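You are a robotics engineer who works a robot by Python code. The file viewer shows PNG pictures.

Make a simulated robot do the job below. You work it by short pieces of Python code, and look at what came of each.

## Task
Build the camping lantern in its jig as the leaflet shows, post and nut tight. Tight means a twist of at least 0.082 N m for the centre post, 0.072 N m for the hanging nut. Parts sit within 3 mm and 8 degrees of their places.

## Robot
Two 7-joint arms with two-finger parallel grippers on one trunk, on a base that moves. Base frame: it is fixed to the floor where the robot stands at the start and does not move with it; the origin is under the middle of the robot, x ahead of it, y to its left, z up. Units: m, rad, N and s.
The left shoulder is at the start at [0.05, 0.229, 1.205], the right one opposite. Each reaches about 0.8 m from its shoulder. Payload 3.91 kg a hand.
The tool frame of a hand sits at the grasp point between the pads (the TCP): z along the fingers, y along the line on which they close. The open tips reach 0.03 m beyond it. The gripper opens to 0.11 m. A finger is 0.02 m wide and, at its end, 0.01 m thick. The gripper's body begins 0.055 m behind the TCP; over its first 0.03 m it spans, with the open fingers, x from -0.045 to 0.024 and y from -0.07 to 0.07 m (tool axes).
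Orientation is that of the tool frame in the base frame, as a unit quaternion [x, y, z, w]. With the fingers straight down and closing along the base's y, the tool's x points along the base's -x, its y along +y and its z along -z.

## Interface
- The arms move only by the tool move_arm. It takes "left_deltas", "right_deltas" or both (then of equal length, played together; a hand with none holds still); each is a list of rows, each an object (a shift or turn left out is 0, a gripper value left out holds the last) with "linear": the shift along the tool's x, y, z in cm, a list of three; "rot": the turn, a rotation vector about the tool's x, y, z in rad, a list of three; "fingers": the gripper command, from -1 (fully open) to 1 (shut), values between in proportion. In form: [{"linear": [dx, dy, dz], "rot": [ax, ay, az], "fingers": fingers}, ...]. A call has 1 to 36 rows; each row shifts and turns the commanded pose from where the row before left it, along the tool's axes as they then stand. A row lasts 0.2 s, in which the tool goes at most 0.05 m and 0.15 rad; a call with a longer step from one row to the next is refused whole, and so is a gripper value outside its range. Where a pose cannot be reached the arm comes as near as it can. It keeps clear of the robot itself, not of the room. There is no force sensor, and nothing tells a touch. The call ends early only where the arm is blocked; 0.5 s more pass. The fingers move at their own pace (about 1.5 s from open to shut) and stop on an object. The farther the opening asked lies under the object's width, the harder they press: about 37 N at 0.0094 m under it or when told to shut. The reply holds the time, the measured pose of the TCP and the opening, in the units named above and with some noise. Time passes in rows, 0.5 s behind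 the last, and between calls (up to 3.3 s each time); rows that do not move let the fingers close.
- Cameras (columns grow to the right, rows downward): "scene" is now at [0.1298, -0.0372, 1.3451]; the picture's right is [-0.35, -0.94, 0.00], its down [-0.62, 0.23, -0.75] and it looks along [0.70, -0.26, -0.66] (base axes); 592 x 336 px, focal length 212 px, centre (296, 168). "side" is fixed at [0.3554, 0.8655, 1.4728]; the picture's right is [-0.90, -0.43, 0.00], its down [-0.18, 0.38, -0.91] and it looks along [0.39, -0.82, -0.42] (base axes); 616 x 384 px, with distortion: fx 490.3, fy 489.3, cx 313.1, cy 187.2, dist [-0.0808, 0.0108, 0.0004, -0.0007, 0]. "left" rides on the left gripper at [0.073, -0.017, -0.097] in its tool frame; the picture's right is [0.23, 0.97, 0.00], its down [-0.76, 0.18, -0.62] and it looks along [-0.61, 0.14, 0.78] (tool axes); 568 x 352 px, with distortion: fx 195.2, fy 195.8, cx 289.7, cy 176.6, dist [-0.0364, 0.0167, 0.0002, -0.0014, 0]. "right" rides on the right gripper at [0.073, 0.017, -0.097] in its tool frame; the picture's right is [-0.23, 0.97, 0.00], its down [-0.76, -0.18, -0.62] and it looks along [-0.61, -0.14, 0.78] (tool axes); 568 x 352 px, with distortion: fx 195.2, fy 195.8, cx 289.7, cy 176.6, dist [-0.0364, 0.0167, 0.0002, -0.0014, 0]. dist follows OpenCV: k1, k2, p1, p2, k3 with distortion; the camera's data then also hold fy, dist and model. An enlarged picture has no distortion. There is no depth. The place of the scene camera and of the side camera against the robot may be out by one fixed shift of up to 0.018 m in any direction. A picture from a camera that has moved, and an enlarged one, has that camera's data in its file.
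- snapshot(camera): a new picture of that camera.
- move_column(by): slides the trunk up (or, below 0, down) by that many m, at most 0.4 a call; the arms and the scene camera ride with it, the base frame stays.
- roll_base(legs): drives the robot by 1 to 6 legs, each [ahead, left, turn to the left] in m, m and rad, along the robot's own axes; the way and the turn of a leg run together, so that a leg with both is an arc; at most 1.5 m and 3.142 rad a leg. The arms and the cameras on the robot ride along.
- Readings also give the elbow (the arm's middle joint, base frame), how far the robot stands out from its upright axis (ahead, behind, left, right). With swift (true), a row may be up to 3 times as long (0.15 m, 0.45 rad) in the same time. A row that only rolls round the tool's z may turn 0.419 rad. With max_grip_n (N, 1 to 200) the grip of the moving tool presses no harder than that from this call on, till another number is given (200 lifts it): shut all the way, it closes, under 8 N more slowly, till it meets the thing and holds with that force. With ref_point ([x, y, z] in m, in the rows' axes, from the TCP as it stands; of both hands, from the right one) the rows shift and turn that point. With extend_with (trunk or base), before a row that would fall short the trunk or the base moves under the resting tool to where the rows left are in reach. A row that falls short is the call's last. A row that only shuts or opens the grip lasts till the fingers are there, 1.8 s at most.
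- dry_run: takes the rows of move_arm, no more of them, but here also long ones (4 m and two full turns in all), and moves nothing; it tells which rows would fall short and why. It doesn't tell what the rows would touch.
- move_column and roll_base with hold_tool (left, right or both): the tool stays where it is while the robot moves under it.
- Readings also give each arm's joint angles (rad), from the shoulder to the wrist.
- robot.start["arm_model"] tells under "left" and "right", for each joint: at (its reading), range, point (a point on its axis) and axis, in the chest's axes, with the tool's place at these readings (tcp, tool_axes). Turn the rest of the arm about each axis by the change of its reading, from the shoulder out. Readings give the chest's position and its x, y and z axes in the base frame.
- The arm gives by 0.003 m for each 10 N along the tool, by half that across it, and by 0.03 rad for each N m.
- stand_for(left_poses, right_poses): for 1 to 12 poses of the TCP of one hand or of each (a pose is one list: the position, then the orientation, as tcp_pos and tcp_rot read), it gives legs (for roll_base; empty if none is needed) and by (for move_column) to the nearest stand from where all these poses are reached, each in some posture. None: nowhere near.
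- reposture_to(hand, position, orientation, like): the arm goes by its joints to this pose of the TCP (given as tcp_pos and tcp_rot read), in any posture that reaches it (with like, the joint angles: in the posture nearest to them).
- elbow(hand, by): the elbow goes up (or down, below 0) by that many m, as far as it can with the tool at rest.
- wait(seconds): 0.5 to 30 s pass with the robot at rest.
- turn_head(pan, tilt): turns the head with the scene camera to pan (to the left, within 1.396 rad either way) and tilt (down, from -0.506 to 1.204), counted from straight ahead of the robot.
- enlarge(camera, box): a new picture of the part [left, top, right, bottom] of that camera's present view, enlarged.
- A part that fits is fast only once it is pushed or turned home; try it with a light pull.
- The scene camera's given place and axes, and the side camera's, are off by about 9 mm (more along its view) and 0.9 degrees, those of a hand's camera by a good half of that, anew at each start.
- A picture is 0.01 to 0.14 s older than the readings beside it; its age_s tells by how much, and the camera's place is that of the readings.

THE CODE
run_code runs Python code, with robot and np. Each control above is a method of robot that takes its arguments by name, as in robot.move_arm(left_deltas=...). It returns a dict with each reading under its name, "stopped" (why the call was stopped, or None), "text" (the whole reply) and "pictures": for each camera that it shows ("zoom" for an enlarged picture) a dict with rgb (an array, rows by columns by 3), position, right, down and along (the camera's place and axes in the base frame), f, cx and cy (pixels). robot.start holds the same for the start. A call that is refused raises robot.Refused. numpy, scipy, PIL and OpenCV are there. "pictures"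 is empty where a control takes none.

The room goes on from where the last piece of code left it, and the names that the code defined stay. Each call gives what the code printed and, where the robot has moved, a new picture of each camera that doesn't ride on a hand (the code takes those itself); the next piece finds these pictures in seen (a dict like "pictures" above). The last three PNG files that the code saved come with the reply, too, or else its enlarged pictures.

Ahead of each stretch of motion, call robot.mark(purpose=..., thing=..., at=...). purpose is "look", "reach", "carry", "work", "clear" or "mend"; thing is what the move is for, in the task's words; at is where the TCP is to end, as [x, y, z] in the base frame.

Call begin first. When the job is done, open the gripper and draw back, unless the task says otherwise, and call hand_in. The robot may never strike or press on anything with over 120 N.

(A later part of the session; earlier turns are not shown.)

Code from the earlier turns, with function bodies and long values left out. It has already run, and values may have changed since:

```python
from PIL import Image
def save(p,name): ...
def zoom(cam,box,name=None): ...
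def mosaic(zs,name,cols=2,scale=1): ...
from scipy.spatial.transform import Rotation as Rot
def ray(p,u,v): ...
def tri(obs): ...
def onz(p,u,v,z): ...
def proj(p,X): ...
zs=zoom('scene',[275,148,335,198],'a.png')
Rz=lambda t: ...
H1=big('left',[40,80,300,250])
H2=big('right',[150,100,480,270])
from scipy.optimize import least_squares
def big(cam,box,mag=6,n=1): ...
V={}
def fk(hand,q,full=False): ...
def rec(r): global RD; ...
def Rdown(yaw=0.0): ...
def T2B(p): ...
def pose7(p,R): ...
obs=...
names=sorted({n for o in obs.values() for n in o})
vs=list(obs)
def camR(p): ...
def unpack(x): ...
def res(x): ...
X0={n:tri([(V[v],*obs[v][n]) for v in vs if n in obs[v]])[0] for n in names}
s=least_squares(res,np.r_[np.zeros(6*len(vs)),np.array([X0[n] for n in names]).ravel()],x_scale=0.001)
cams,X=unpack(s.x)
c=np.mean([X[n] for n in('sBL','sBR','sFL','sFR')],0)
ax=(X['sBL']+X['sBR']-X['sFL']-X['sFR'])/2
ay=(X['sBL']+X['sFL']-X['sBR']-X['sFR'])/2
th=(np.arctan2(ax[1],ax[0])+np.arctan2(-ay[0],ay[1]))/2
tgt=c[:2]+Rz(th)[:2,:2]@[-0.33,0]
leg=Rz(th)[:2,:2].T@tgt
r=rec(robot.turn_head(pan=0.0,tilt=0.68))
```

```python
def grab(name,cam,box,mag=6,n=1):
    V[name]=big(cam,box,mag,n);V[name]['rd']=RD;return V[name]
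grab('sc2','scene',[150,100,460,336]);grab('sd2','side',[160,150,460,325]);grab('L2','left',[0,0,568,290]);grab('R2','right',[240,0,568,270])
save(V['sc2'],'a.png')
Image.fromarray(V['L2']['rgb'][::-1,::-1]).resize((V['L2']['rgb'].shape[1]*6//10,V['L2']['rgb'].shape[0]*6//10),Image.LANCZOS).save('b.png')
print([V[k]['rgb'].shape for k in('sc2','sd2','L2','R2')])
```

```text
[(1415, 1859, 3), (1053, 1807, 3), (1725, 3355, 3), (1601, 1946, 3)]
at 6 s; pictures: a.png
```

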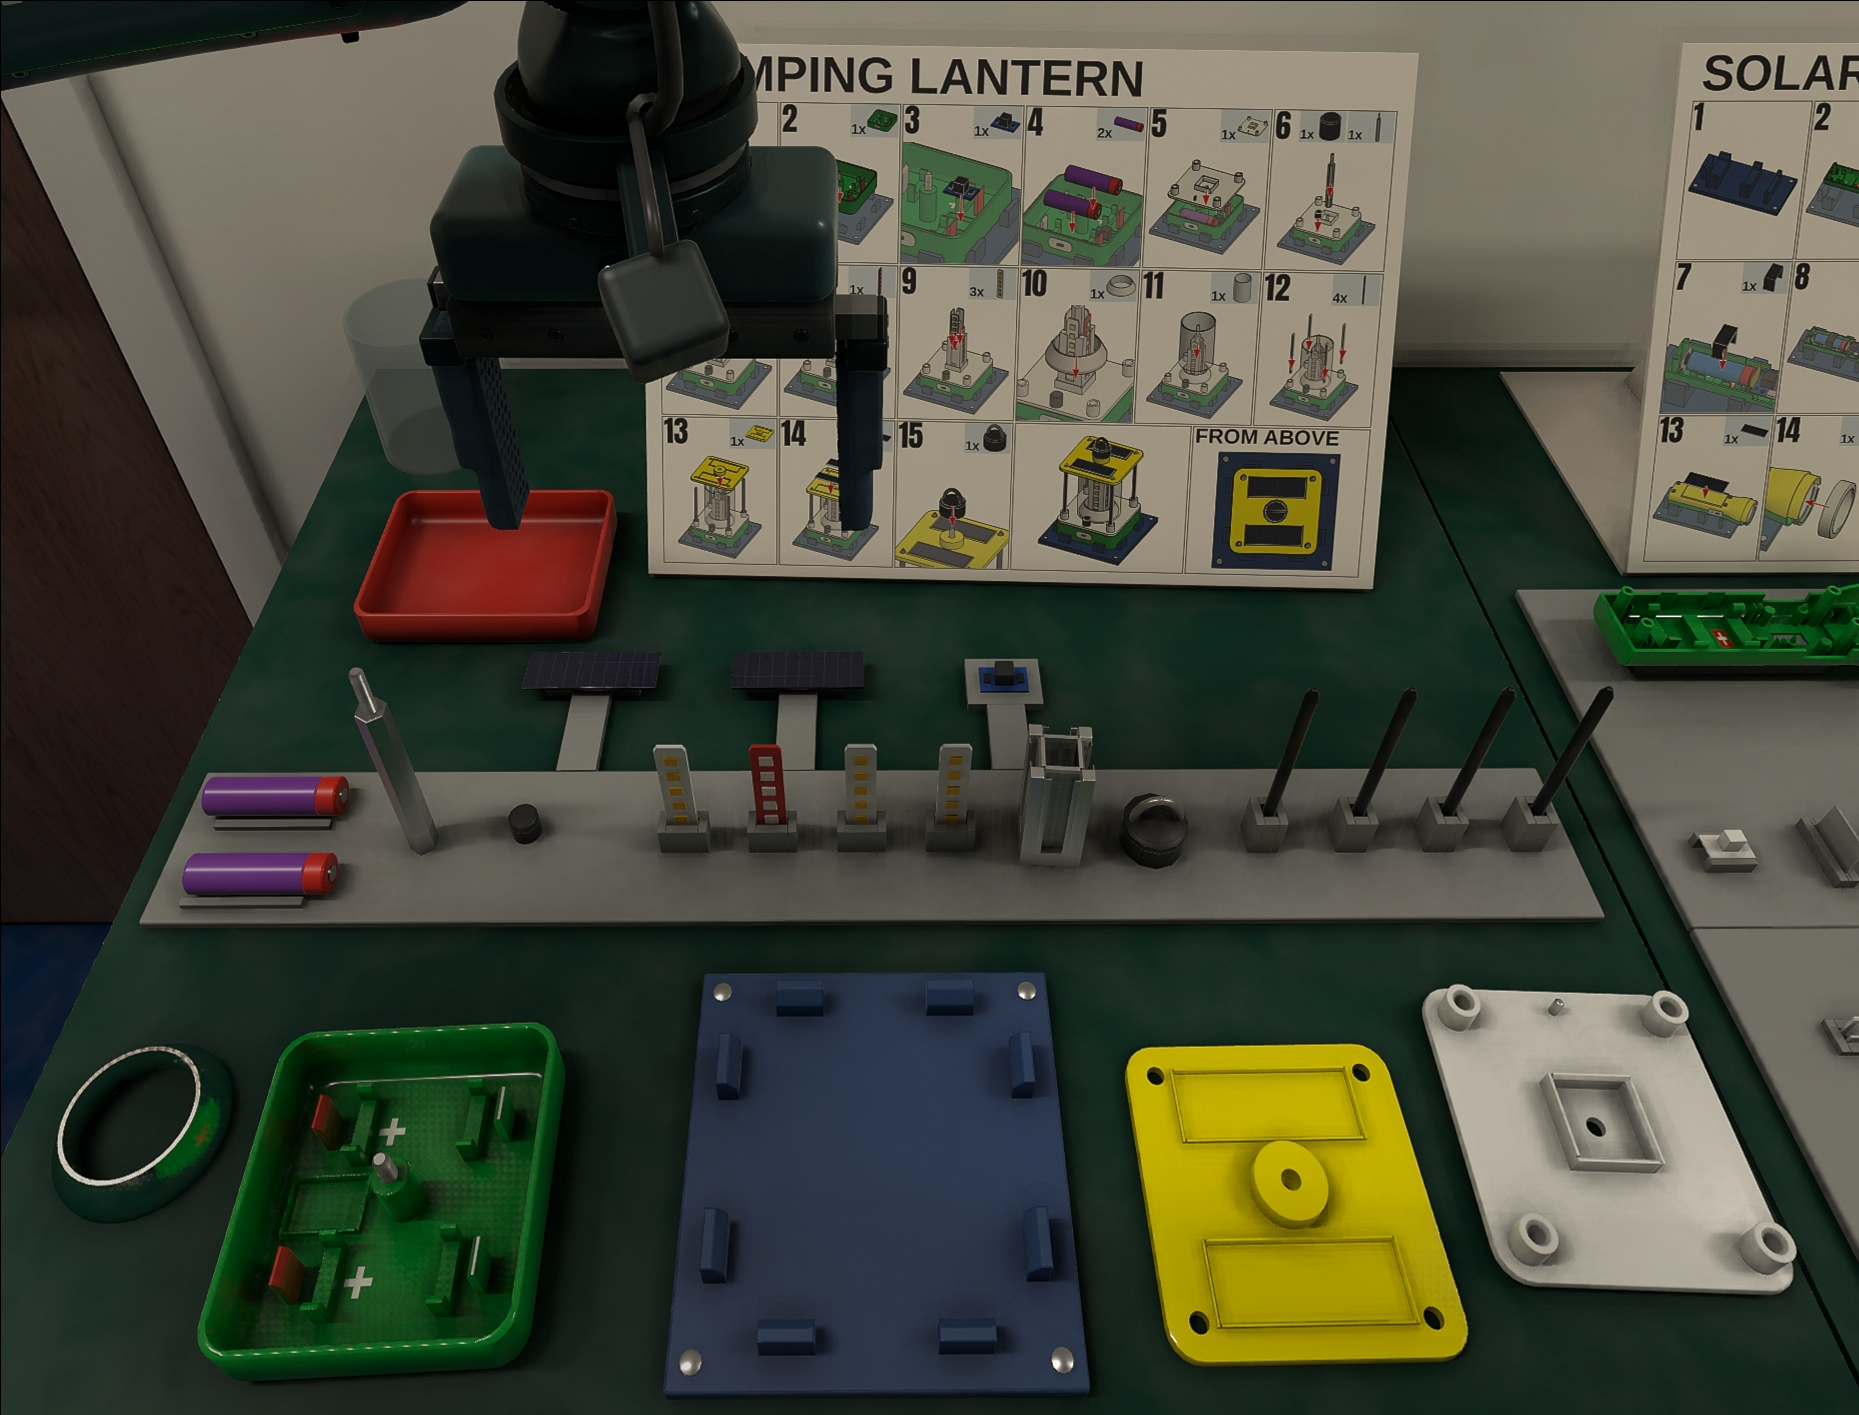

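View /workdir/runs/start0/b.png

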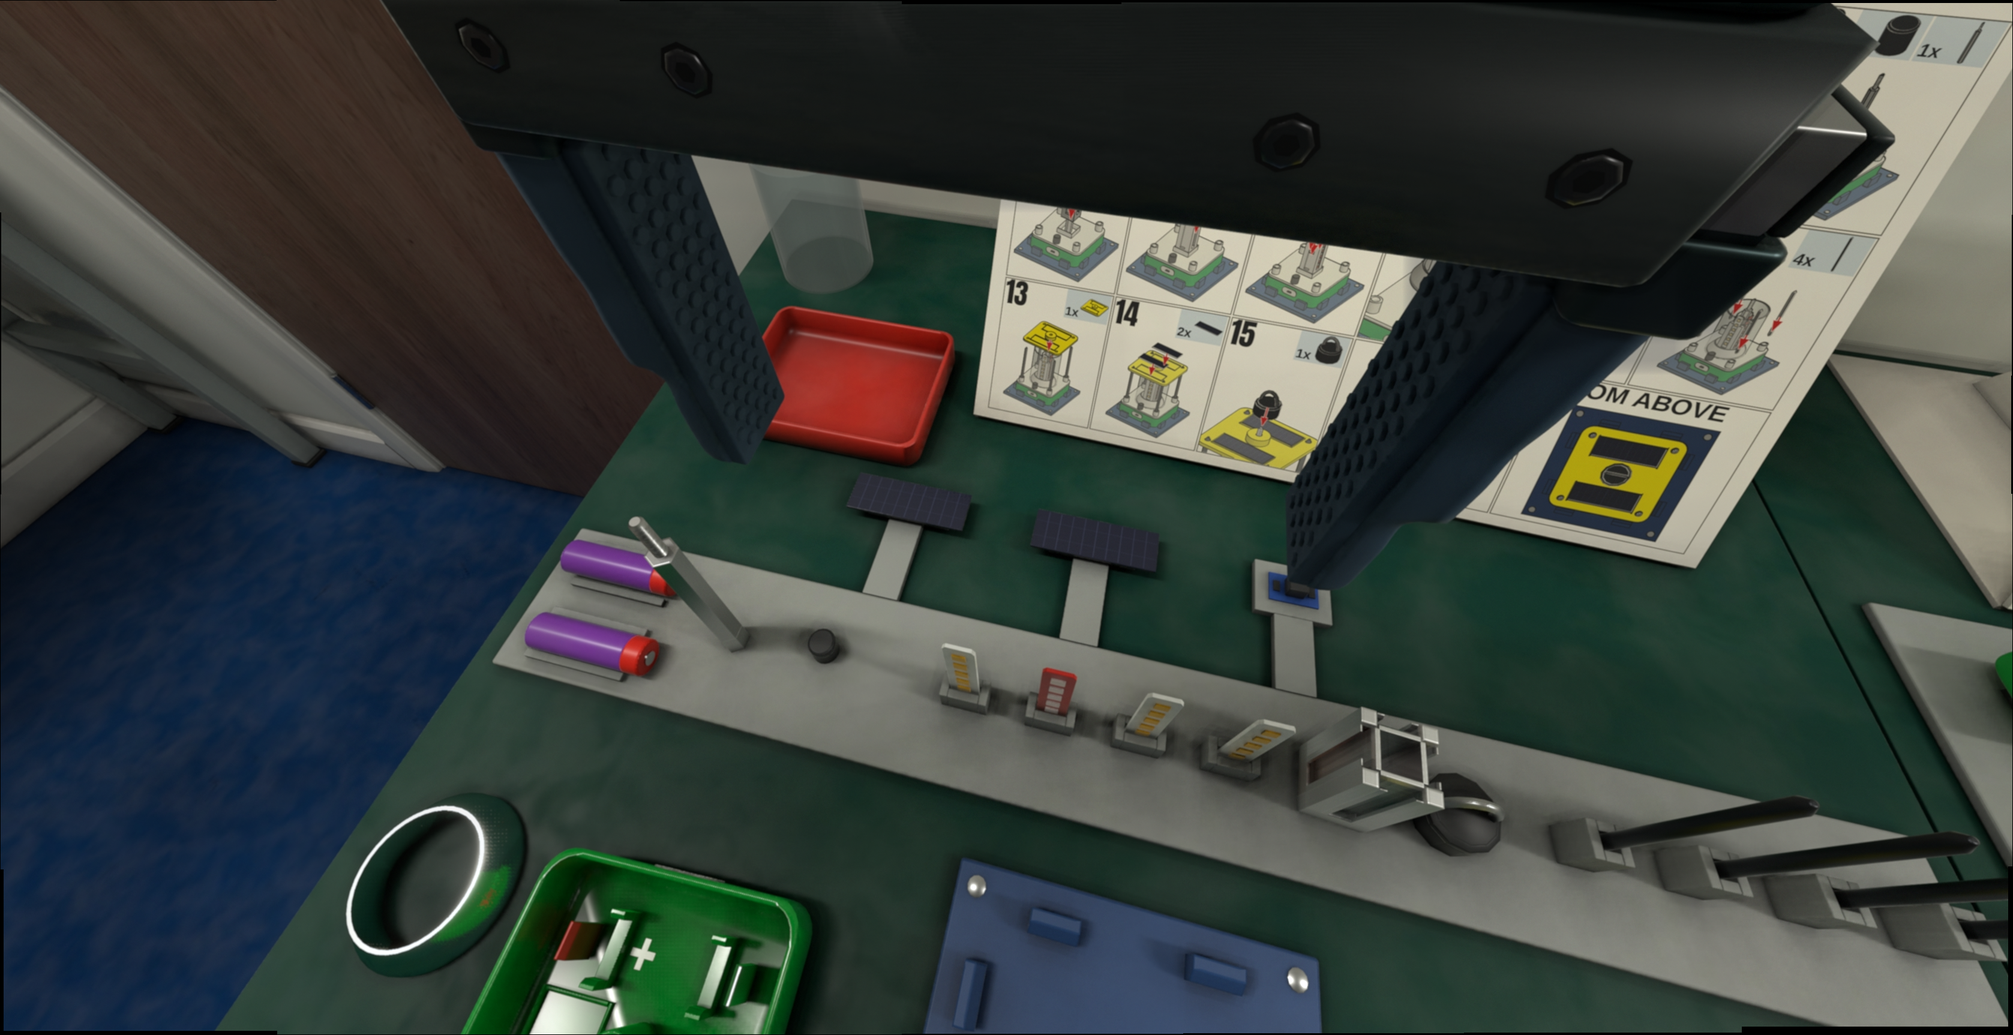

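```python
lib=r'''
# ---- vision library: units mm, table frame T (origin jig centre, x into the table, y left, z = base z) ----
import numpy as np, cv2
from scipy.spatial.transform import Rotation as Rot
from scipy.optimize import least_squares
from scipy import ndimage as ndi
from PIL import Image
def rv(v): return cv2.Rodrigues(np.asarray(v,float))[0]
def pj(v,X,R=None,C=None):
    R=v['R'] if R is None else R; C=v['C'] if C is None else C
    q=(np.asarray(X,float)-C)@R
    return q[...,:2]/q[...,2:]*v['f']+np.array([v['cx'],v['cy']])
def vray(v,u,w):
    d=v['R']@np.array([(u-v['cx'])/v['f'],(w-v['cy'])/v['f'],1.]);return v['C'],d/np.linalg.norm(d)
def vtri(obs):
    A=np.zeros((3,3));b=np.zeros(3);Rs=[vray(V[o[0]] if isinstance(o[0],str) else o[0],o[1],o[2]) for o in obs]
    for o,d in Rs:
        M=np.eye(3)-np.outer(d,d);A+=M;b+=M@o
    X=np.linalg.solve(A,b);return X,np.array([np.linalg.norm(np.cross(X-o,d)) for o,d in Rs]).round(2)
def vplane(v,u,w,val,ax=2):
    v=V[v] if isinstance(v,str) else v
    o,d=vray(v,u,w);return o+d*(val-o[ax])/d[ax]
# curves are (N,3) polylines
def seg(a,b,n=8,m=0.08):
    t=np.linspace(m,1-m,n)[:,None];return np.asarray(a,float)*(1-t)+np.asarray(b,float)*t
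def circ(c,r,a0=0,a1=360,n=24,ax=2):
    t=np.radians(np.linspace(a0,a1,n,endpoint=(a1-a0)%360!=0));o=np.zeros((n,3));o[:,(ax+1)%3]=r*np.cos(t);o[:,(ax+2)%3]=r*np.sin(t);return o+np.asarray(c,float)
def rect(cx,cy,z,hx,hy,n=8,m=0.08,sides='FBLR'):
    d={'F':((cx-hx,cy-hy),(cx-hx,cy+hy)),'B':((cx+hx,cy-hy),(cx+hx,cy+hy)),'L':((cx-hx,cy+hy),(cx+hx,cy+hy)),'R':((cx-hx,cy-hy),(cx+hx,cy-hy))}
    return [seg((*d[s][0],z),(*d[s][1],z),n,m) for s in sides]
def sil(a,b,r,C,n=10,m=0.05,r2=None):
    a=np.asarray(a,float);b=np.asarray(b,float);u=(b-a)/np.linalg.norm(b-a);w=C-a;w=w-u*(w@u);D=np.linalg.norm(w);w=w/D;s=np.cross(u,w);k=r/D
    r2=r if r2 is None else r2
    return [seg(a+r*(k*w+sg*np.sqrt(1-k*k)*s),b+r2*(k*w+sg*np.sqrt(1-k*k)*s),n,m) for sg in(1,-1)]
def xf(curves,R,t): return [c@R.T+t for c in curves]
def RzD(d): return rv([0,0,np.radians(d)])
# occluders: ('box',R,centre,half) or ('cyl',R,centre,(r,halfheight))
def hidden(C,X,occ,eps=0.8):
    h=np.zeros(len(X),bool);L=np.linalg.norm(X-C,axis=1);D=(X-C)/L[:,None]
    for kind,R,c,s in occ:
        o=(C-np.asarray(c,float))@R;d=D@R;d=np.where(np.abs(d)<1e-9,1e-9,d)
        if kind=='box':
            s=np.asarray(s,float);t1=(-s-o)/d;t2=(s-o)/d;tn=np.minimum(t1,t2).max(1);tf=np.maximum(t1,t2).min(1)
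        else:
            a=d[:,0]**2+d[:,1]**2;b=o[0]*d[:,0]+o[1]*d[:,1];q=b*b-a*(o[0]**2+o[1]**2-s[0]**2);sq=np.sqrt(np.maximum(q,0))
            t1=(-s[1]-o[2])/d[:,2];t2=(s[1]-o[2])/d[:,2];tn=np.maximum((-b-sq)/a,np.minimum(t1,t2));tf=np.minimum((-b+sq)/a,np.maximum(t1,t2));tf=np.where(q>0,tf,-1e9)
        h|=(np.minimum(tf,L-eps)-np.maximum(tn,0)>0.3)
    return h
def prep(v):
    if 'g' not in v:
        v['g']=cv2.GaussianBlur(np.sqrt(v['rgb'].astype(np.float32)+6)*16,(0,0),0.8)
    return v['g']
def flat(curves):
    return np.vstack(curves),np.vstack([np.gradient(c,axis=0) for c in curves])
def search(v,uv,nrm,w,thr=1.2):
    g=prep(v);N=len(uv);W=int(np.ceil(np.max(w)))+2;s=np.arange(-W,W+0.01,0.5);tn=np.stack([-nrm[:,1],nrm[:,0]],1)
    pr=0
    for k in(-2,0,2):
        P=uv[:,None,:]+s[None,:,None]*nrm[:,None,:]+k*tn[:,None,:]
        pr=pr+cv2.remap(g,P[...,0].astype(np.float32),P[...,1].astype(np.float32),cv2.INTER_LINEAR,borderMode=cv2.BORDER_REPLICATE)/3
    d=np.linalg.norm(pr[:,2:]-pr[:,:-2],axis=-1)/np.sqrt(3);s=s[1:-1]
    pk=np.zeros_like(d,bool);pk[:,1:-1]=(d[:,1:-1]>=d[:,:-2])&(d[:,1:-1]>d[:,2:])
    w=np.broadcast_to(w,(N,))[:,None]
    sc=np.where(pk&(np.abs(s)[None]<=w)&(d>thr),np.sqrt(d)*np.exp(-0.5*(s[None]/(0.7*w))**2),0)
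    i=np.clip(sc.argmax(1),1,len(s)-2);a=np.arange(N);ok=sc[a,i]>0
    y0,y1,y2=d[a,i-1],d[a,i],d[a,i+1];off=s[i]+0.25*(y0-y2)/np.minimum(y0-2*y1+y2,-1e-6)
    return off,y1,ok
def camof(P,n):
    v=V[n];k='cam_'+v.get('same',n)
    if k not in P: return v['R'],v['C']
    piv=v.get('piv',v['C']);Q=rv(P[k][:3]*0.001)
    return Q@v['R'],piv+Q@(v['C']-piv)+P[k][3:]
def fit(model,P,free,views,ws=(2,1.2,0.7,0.5),occ=None,extra=None,thr=1.2,quiet=False,minpx=2.0):
    """model(P,viewname,C)->curves in T; free: name->prior sigma (0 = fixed); ws: search widths in mm; cam_<view> in free moves that camera (mrad, mm)"""
    P={k:np.array(x,float) for k,x in P.items()}
    for k in free:
        if k.startswith('cam_'): P[k]=np.zeros(6)
    sg={k:np.broadcast_to(np.asarray(free[k],float),P[k].shape).ravel() for k in free}
    idx=[(k,i) for k in free for i in np.nonzero(sg[k])[0]];S=np.array([sg[k][i] for k,i in idx]);x0=np.array([P[k].ravel()[i] for k,i in idx]);x=x0.copy()
    def mk(x):
        Q={k:a.copy() for k,a in P.items()}
        for (k,i),a in zip(idx,x): Q[k].reshape(-1)[i]=a
        return Q
    for w in ws:
        Q=mk(x);O={}
        for n in views:
            v=V[n];R,C=camof(Q,n);cs=model(Q,n,C)
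            if not len(cs): continue
            X,Tn=flat(cs);dep=(X-C)@R[:,2];uv=pj(v,X,R,C);t=pj(v,X+Tn*1e-3,R,C)-uv;t/=np.linalg.norm(t,axis=1)[:,None]+1e-12;nr=np.stack([t[:,1],-t[:,0]],1)
            H,W=v['rgb'].shape[:2];ok=(dep>20)&(uv[:,0]>8)&(uv[:,1]>8)&(uv[:,0]<W-8)&(uv[:,1]<H-8)
            oc=(occ(Q,n) if callable(occ) else (occ or []))+v.get('occ',[])
            if oc: ok&=~hidden(C,X,oc)
            ii=np.nonzero(ok)[0]
            if len(ii)==0: continue
            off,st,k=search(v,uv[ii],nr[ii],np.maximum(w*v['f']/dep[ii],minpx),thr)
            if k.sum()==0: continue
            ii=ii[k];O[n]=(ii,nr[ii],uv[ii]+nr[ii]*off[k,None],np.minimum(st[k]/5,1)**.5/np.hypot(0.5,0.12*v['f']/dep[ii]),dep[ii]/v['f'],len(k))
        def rview(Q,n):
            R,C=camof(Q,n);ii,nr,tg,wt,_,_=O[n];return ((pj(V[n],np.vstack(model(Q,n,C))[ii],R,C)-tg)*nr).sum(1)*wt
        for it in range(3):
            Q=mk(x);rs={n:rview(Q,n) for n in O};ex=np.array(extra(Q),float).ravel() if extra else np.zeros(0)
            r=np.concatenate(list(rs.values()));
            if it==0:
                J=np.zeros((len(r)+len(ex),len(x)))
                for j,(k,_) in enumerate(idx):
                    y=x.copy();y[j]+=1e-3;Qj=mk(y)
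                    J[:,j]=np.concatenate([(rview(Qj,n)-rs[n]) if (not k.startswith('cam_') or k=='cam_'+V[n].get('same',n)) else 0*rs[n] for n in O]+[(np.array(extra(Qj),float).ravel()-ex) if extra else ex])*1e3
            ra=np.r_[r,ex];dx=np.zeros(len(x))
            for k in range(6):
                e=ra+J@dx;cw=np.ones(len(ra));cw[:len(r)]=0.3/(1+(e[:len(r)]/max(1.0,1.5*w))**2)
                Hs=J.T@(J*cw[:,None])+np.diag(1/S**2);dx=-np.linalg.solve(Hs,J.T@(cw*ra)+(x-x0)/S**2)
            x=x+dx
    Q=mk(x);sd=np.sqrt(np.diag(np.linalg.inv(Hs)));Q['_sd']={k:np.array([s for (kk,_),s in zip(idx,sd) if kk==k]) for k in free}
    if not quiet: print('  '.join('%s n=%d/%d med=%.2fmm'%(n,len(O[n][0]),O[n][5],np.median(np.abs(rview(Q,n)/O[n][3]*O[n][4]))) for n in O))
    new={n:camof(Q,n) for n in V if 'R' in V[n] and 'cam_'+V[n].get('same',n) in free}
    for n,(R,C) in new.items(): V[n]['R'],V[n]['C']=R,C
    Q['_cam']={k:Q.pop(k) for k in list(Q) if k.startswith('cam_')}
    global FITINFO; FITINFO={'sd':Q.pop('_sd'),'cam':Q.pop('_cam')}
    return Q
def look(n,X,half,size=600,curves=None,up=(0,0,1),gain=None,occ=None,label=True,aspect=1.0):
    """virtual camera of view n aimed at X, half-width in mm; returns a view"""
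    v=V[n] if isinstance(n,str) else n;X=np.asarray(X,float);z=X-v['C'];D=np.linalg.norm(z);z/=D;x=np.cross(z,np.asarray(up,float));x/=np.linalg.norm(x);y=np.cross(z,x)
    Hh=int(size*aspect);o={'R':np.stack([x,y,z],1),'C':v['C'],'f':size/2/half*D,'cx':size/2,'cy':Hh/2}
    K=lambda a:np.array([[a['f'],0,a['cx']],[0,a['f'],a['cy']],[0,0,1.]])
    Hm=K(v)@v['R'].T@o['R']@np.linalg.inv(K(o));im=cv2.warpPerspective(v['rgb'],Hm,(size,Hh),flags=cv2.INTER_CUBIC|cv2.WARP_INVERSE_MAP).astype(np.float32)
    g=gain or min(4,235/max(np.percentile(im,98.5),1));im=(255*np.clip(im*g/255,0,1)**0.85).astype(np.uint8).copy()
    if curves is not None:
        cs=curves(v['C']) if callable(curves) else curves
        if len(cs):
            A=np.vstack(cs);ok=(A-v['C'])@z>10
            oc=(occ or [])+v.get('occ',[])
            if oc: ok&=~hidden(v['C'],A,oc)
            for p in pj(o,A[ok]):
                if abs(p).max()<5000: cv2.circle(im,(int(round(p[0]*16)),int(round(p[1]*16))),20,(255,0,255),-1,cv2.LINE_AA,4)
    if label and isinstance(n,str): cv2.putText(im,n,(4,16),0,0.55,(255,255,0),1,cv2.LINE_AA)
    o['rgb']=im;return o
def ortho(n,val,a,b,res=8,ax=2,step=5,curves=None):
    """plane picture. ax=2: a=(x0,x1) up, b=(y0,y1) left. ax=0: a=z range, b=y range. ax=1: a=z range, b=x range (x to the left)"""
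    v=V[n];A=np.arange(a[1],a[0],-1/res);B=np.arange(b[1],b[0],-1/res);BB,AA=np.meshgrid(B,A);X=np.zeros(AA.shape+(3,));ia,ib={2:(0,1),0:(2,1),1:(2,0)}[ax];X[...,ax]=val;X[...,ia]=AA;X[...,ib]=BB
    uv=pj(v,X).astype(np.float32);im=cv2.remap(v['rgb'],uv[...,0],uv[...,1],cv2.INTER_CUBIC).astype(np.float32);im=(255*np.clip(im*min(4,235/max(np.percentile(im,98.5),1))/255,0,1)**.85).astype(np.uint8).copy();ov=im.copy()
    for t in np.arange(np.ceil(a[0]/step)*step,a[1],step):
        p=int(round((a[1]-t)*res));cv2.line(ov,(0,p),(im.shape[1],p),(0,255,255),1);cv2.putText(im,'%g'%t,(1,p-2),0,0.38,(255,255,0),1,cv2.LINE_AA);cv2.putText(ov,'%g'%t,(1,p-2),0,0.38,(255,255,0),1,cv2.LINE_AA)
    for t in np.arange(np.ceil(b[0]/step)*step,b[1],step):
        p=int(round((b[1]-t)*res));cv2.line(ov,(p,0),(p,im.shape[0]),(0,255,255),1);cv2.putText(im,'%g'%t,(p+1,im.shape[0]-3),0,0.38,(255,255,0),1,cv2.LINE_AA);cv2.putText(ov,'%g'%t,(p+1,im.shape[0]-3),0,0.38,(255,255,0),1,cv2.LINE_AA)
    im=cv2.addWeighted(im,0.75,ov,0.25,0);cv2.putText(im,n,(30,16),0,0.5,(255,255,255),1,cv2.LINE_AA);return im
'''
open('vlib.py','w').write(lib);exec(lib)
# point adjustment with the new views
fl=lambda u,v:(3354-(u+.5)/0.6+.5,1724-(v+.5)/0.6+.5)
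obs['sc2']=dict(sBL=(722,991),sBR=(1027,990),sFL=(690,1361),sFR=(1062,1359),cBL=(1155,1075),cBR=(1360,1072),cFL=(1198,1322),cFR=(1432,1317),cC=(1291,1179),dBL=(1461,1001),dBR=(1669,1007),dFL=(1535,1239),dFR=(1775,1246),pin=(1559,1002),post=(356,673),stud=(380,1158),knob=(524,816),r1=(1313,689),r2=(1412,689),r3=(1510,688),r4=(1610,687),tFL=(141,922),tFR=(1603,915),lBL=(649,575),lBR=(1373,588))
obs['L2']={k:fl(*u) for k,u in dict(sBL=(976,885),sBR=(1297,978),post=(637,523),knob=(821,640),r1=(1818,806),r2=(1978,844),tFL=(493,661),lBL=(975,413),lBR=(1695,567)).items()}
vs=list(obs)
s=least_squares(res,np.r_[np.zeros(6*len(vs)),np.array([X[n] for n in names]).ravel()],x_scale=0.001,loss='soft_l1')
cams,X=unpack(s.x);print(np.sqrt(np.mean(s.fun**2)),np.abs(s.fun).max());print(s.x[:6*len(vs)].reshape(-1,6))
c=np.mean([X[n] for n in('sBL','sBR','sFL','sFR')],0)
ax=(X['sBL']+X['sBR']-X['sFL']-X['sFR'])/2; ay=(X['sBL']+X['sFL']-X['sBR']-X['sFR'])/2
th=(np.arctan2(ax[1],ax[0])+np.arctan2(-ay[0],ay[1]))/2;print(c,th,np.linalg.norm(ax),np.linalg.norm(ay))
B2T=lambda p:Rz(th).T@(np.array(p)-[c[0],c[1],0])*1000
XT={n:B2T(X[n]) for n in names}
print({n:XT[n].round(1).tolist() for n in names})
for n,src in dict(sd0='sd0',sd2='sd0',sc1='sc1',sc2='sc2',L0='H1',R0='H2',L2='L2').items():
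    V[n]['R']=Rz(th).T@cams[src][0];V[n]['C']=B2T(cams[src][1])
V['sd2']['same']='sd0'
for n,src in dict(sc0='sc1',R2='H2').items():
    dR=camR(V[src]).T@cams[src][0];dC=camR(V[src]).T@(cams[src][1]-V[src]['position']);R=camR(V[n])
    V[n]['R']=Rz(th).T@R@dR;V[n]['C']=B2T(V[n]['position']+R@dC)
mosaic([ortho('sc2',811,(-80,80),(-80,80),5,step=10),ortho('sd0',811,(-80,80),(-80,80),5,step=10)],'a.png')
```

```text
0.7179717312049596 3.583058579915587
[[ 0.0046  0.0052 -0.0079  0.006   0.0025 -0.0002]
 [-0.0008  0.014   0.0015  0.0017  0.0003  0.0103]
 [ 0.0069 -0.0002  0.0074 -0.0052 -0.0018 -0.0012]
 [-0.0015 -0.0099 -0.0068  0.0028  0.0005 -0.0021]
 [ 0.0037  0.0164 -0.0001 -0.0029  0.0025  0.0109]
 [ 0.0048  0.0146  0.0085 -0.0012 -0.0011 -0.0008]]
[ 0.6494 -0.251   0.8134] -0.2652314887930503 0.13135879118765473 0.13151524860822222
{'cBL': [31.5, -115.9, 810.0], 'cBR': [32.4, -201.3, 810.0], 'cC': [-11.1, -159.1, 820.0], 'cFL': [-54.2, -116.7, 810.0], 'cFR': [-53.2, -202.1, 810.0], 'dBL': [53.7, -246.4, 827.3], 'dBR': [50.7, -332.0, 827.3], 'dFL': [-33.3, -242.2, 827.3], 'dFR': [-36.3, -328.5, 827.3], 'globe': [437.2, 283.5, 910.6], 'knob': [144.8, 166.2, 824.3], 'lBL': [310.4, 129.0, 811.3], 'lBR': [298.9, -287.6, 810.3], 'pin': [55.2, -289.4, 822.3], 'post': [139.1, 213.2, 939.0], 'r1': [141.2, -186.6, 923.4], 'r2': [140.9, -228.4, 923.4], 'r3': [141.3, -269.9, 923.3], 'r4': [141.5, -312.3, 923.3], 'sBL': [65.6, 65.9, 813.5], 'sBR': [65.8, -65.9, 813.4], 'sFL': [-65.6, 65.6, 813.4], 'sFR': [-65.8, -65.6, 813.2], 'stud': [-13.5, 180.6, 852.9], 'tFL': [100.0, 332.6, 809.1], 'tFR': [100.7, -333.1, 809.2]}
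at 6 s; pictures: a.png
```

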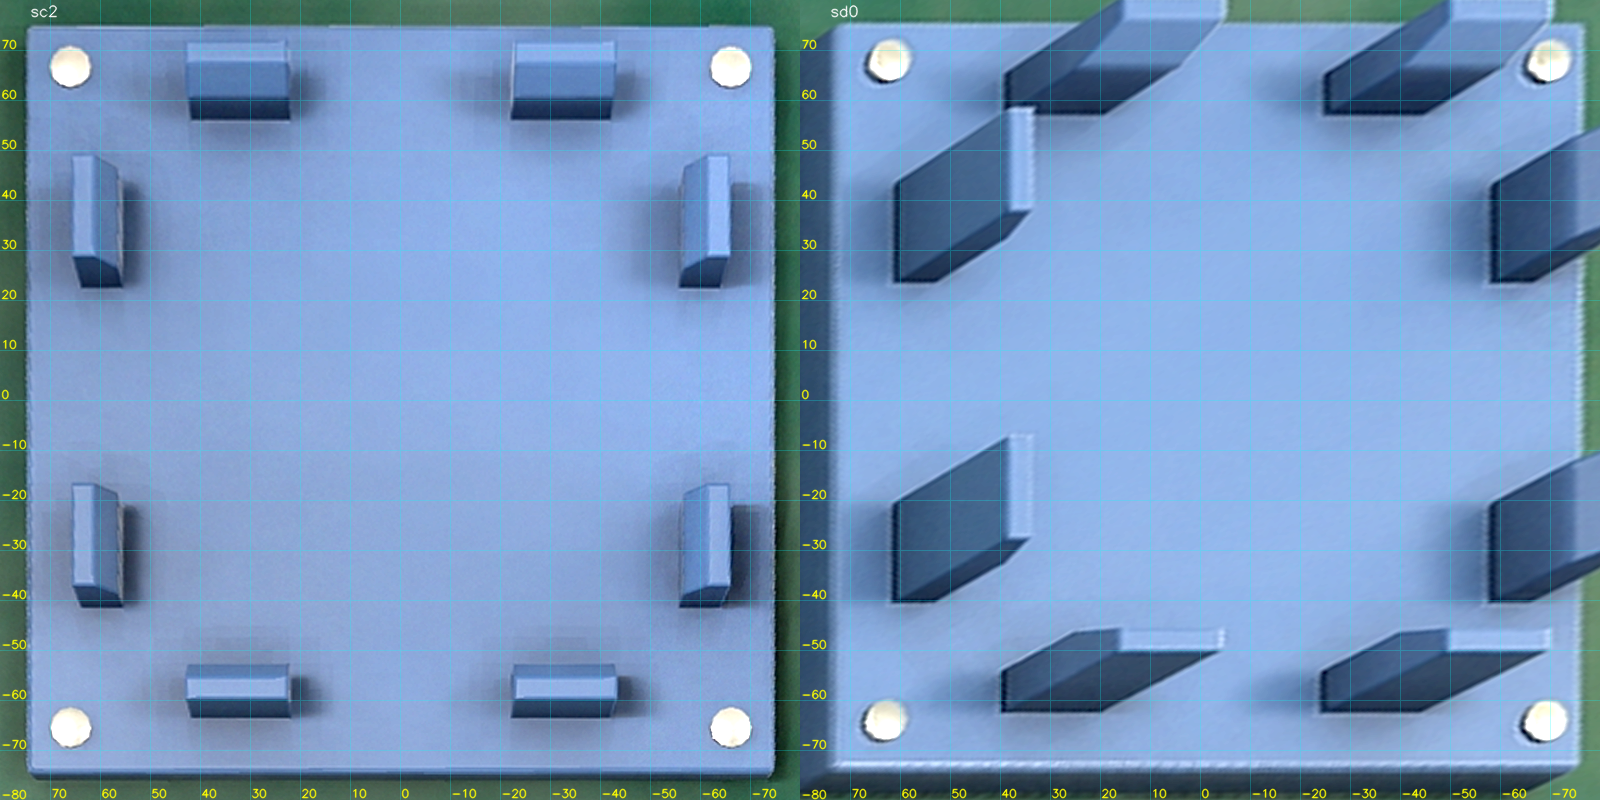

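```python
lib2=r'''
def jig_curves(J,C):
    zj,hp,ps,ti,to,a0,a1,h,cw,ch,rs,zs_=J;cs=[]
    for k in range(4):
        R=RzD(90*k);l=[circ((ps,ps,zj+zs_),rs,n=12),seg((hp,-hp,zj-0.4),(hp,hp,zj-0.4),14)]
        for sg in(1,-1):
            A,B=sg*a0,sg*a1
            for (x,z) in((ti,zj),(to,zj),(to,zj+h),(ti+cw,zj+h),(ti,zj+h-ch)): l.append(seg((x,A,z),(x,B,z),4,.15))
            for y in(A,B):
                l+=[seg((ti,y,zj),(to,y,zj),2,.3),seg((to,y,zj),(to,y,zj+h),3,.25),seg((ti,y,zj),(ti,y,zj+h-ch),2,.3)]
        cs+=xf(l,R,0)
    return cs
def jig_occ(J):
    zj,hp,ps,ti,to,a0,a1,h,cw,ch=J[:10];o=[]
    for k in range(4):
        R=RzD(90*k)
        for sg in(1,-1):
            o.append(('box',R,R@[(ti+to)/2,sg*(a0+a1)/2,zj+(h-ch)/2],((to-ti)/2-.15,(a1-a0)/2-.15,(h-ch)/2)))
            o.append(('box',R,R@[(ti+cw+to)/2,sg*(a0+a1)/2,zj+h/2],((to-ti-cw)/2-.15,(a1-a0)/2-.15,h/2-.15)))
    return o
def tray_curves(Tr):
    x0,x1,y0,y1,z=Tr
    return [seg((x0,y0,z),(x0,y1,z),60,.01),seg((x1,y0,z),(x1,y1,z),50,.01),seg((x0,y0,z),(x1,y0,z),10),seg((x0,y1,z),(x1,y1,z),10)]
def leaf_curves(Lf):
    x,y,z,yaw,lean,w,h=Lf;R=RzD(yaw)@rv([0,np.radians(lean),0])
    return xf([seg((0,0,0),(0,-w,0),30,.02),seg((0,0,0),(0,0,h),20,.03),seg((0,-w,0),(0,-w,h),20,.03),seg((0,0,h),(0,-w,h),20,.03)],R,np.array([x,y,z]))
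def static(P,n=None,C=None):
    return jig_curves(P['jig'],C)+tray_curves(P['tray'])+leaf_curves(P['leaf'])+[seg((P['edge'][0],-340,P['edge'][1]),(P['edge'][0],340,P['edge'][1]),50,.01)]
'''
open('vlib2.py','w').write(lib2);exec(lib2)
print(vtri([('sd0',443,196),('sd0',443,196.01),('sc2',649,575)])[0], vtri([('sd0',1011,40),('sc2',1418,53)]),vplane('sc2',207,772,809),vplane('sc2',1536,768,809),vplane('sd0',1093,1382,805),vplane('sc1',600,830,805))
M={'jig':np.array([812.3,73.7,65.7,55.6,63.6,22,42,12,3.5,5,3.9,0.2]),'tray':np.array([100.3,184,-333,332.6,809.1]),'leaf':np.array([310.4,129,811,-1.6,0,416.7,290]),'edge':np.array([-112,805.])}
TR=vtri([('sd0',1011,40),('sc2',1418,53)])[0];d=TR-XT['lBR'];M['leaf'][4]=np.degrees(np.arctan2(d[0],d[2]));M['leaf'][6]=np.linalg.norm(d);print(M['leaf'])
mosaic([look(n,(0,0,815),hw,600,static(M),occ=jig_occ(M['jig']),aspect=.75) for n,hw in(('sc0',130),('sc1',130),('sd0',130),('L0',130),('L2',130),('R2',250))],'a.png',3)
```

```text
[ 304.9786  174.2285 1051.0928] (array([ 446.1382, -291.8533, 1069.2915]), array([0.12, 0.12])) [180.0647 334.707  809.    ] [ 179.2012 -334.3196  809.    ] [-103.117   349.3869  805.    ] [-95.241   -9.9042 805.    ]
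[310.4    129.     811.      -1.6     29.6224 416.7    297.9689]
at 6 s; pictures: a.png
```

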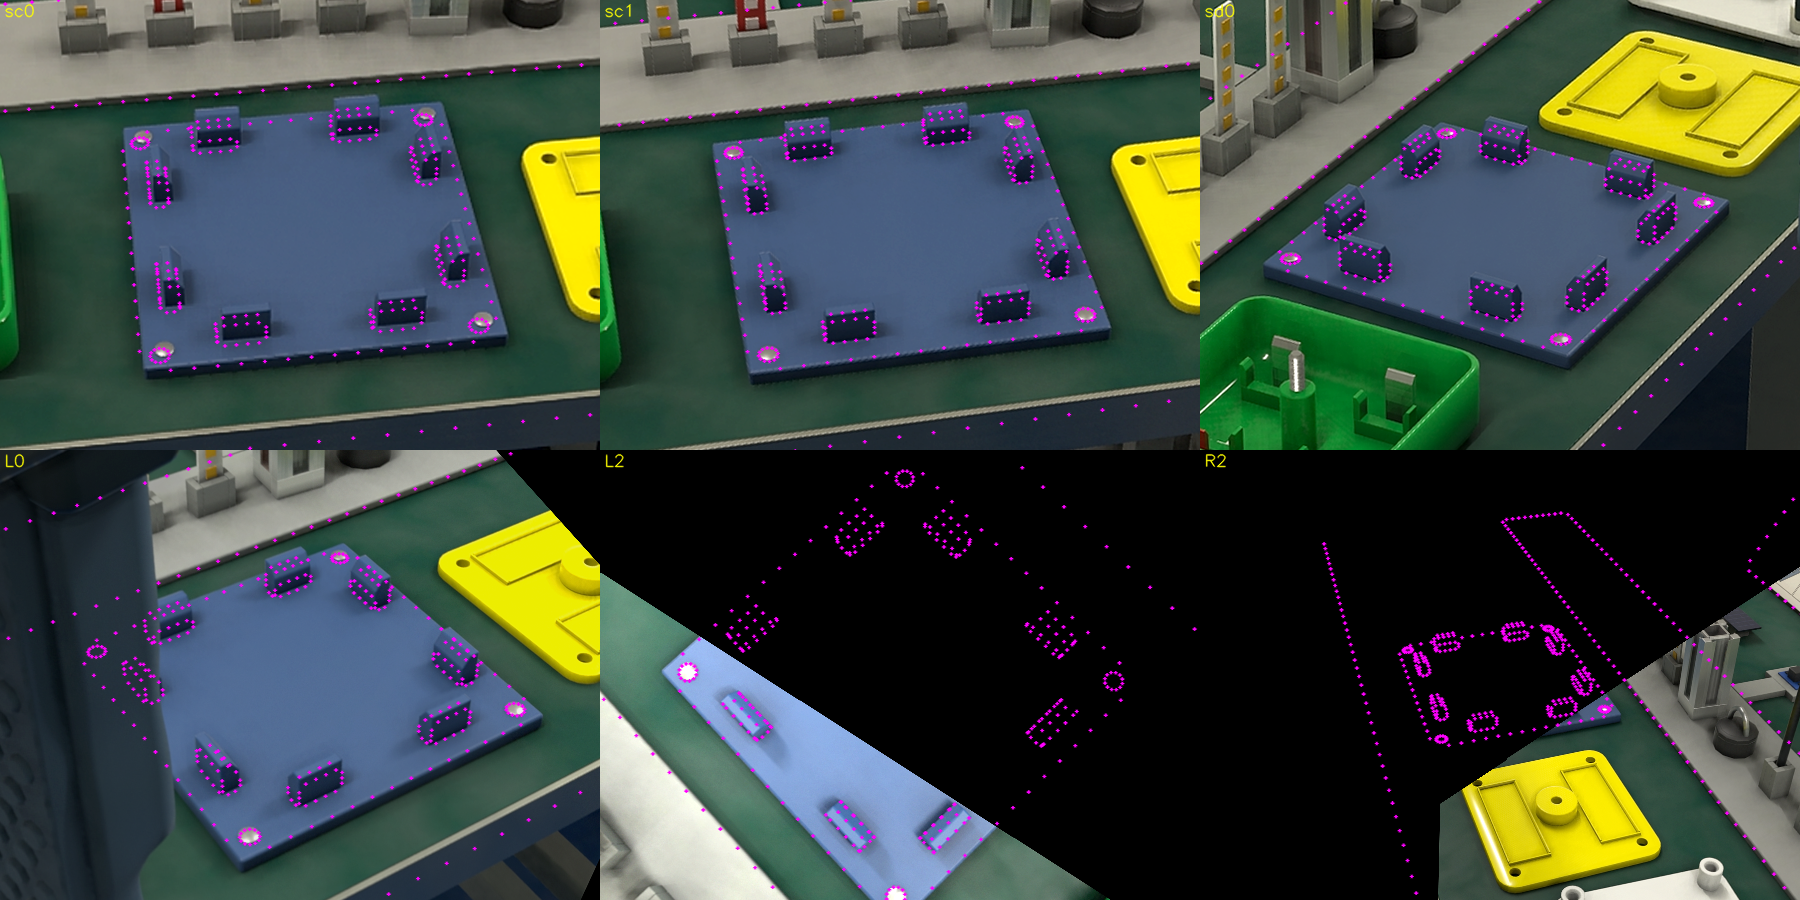

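```python
mosaic([ortho('sd0',42,(808,834),(48,74),14,ax=1,step=2),ortho('sd0',63.6,(808,834),(-45,-19),14,ax=1,step=2),ortho('sc1',-42,(808,834),(48,74),14,ax=0,step=2)],'a.png',3)
mosaic([look(n,(-13,181,825),75,800) for n in('sc2','sd0','sc1','L0')],'b.png',2)
mosaic([look(n,(236,-72,818),25,450) for n in('sc2','sd0','L2','R2')]+[look(n,(141,-91,875),25,450) for n in('sc2','sd0','L2','R2')],'c.png',4)
```

```text
at 6 s; pictures: a.png, b.png, c.png
```

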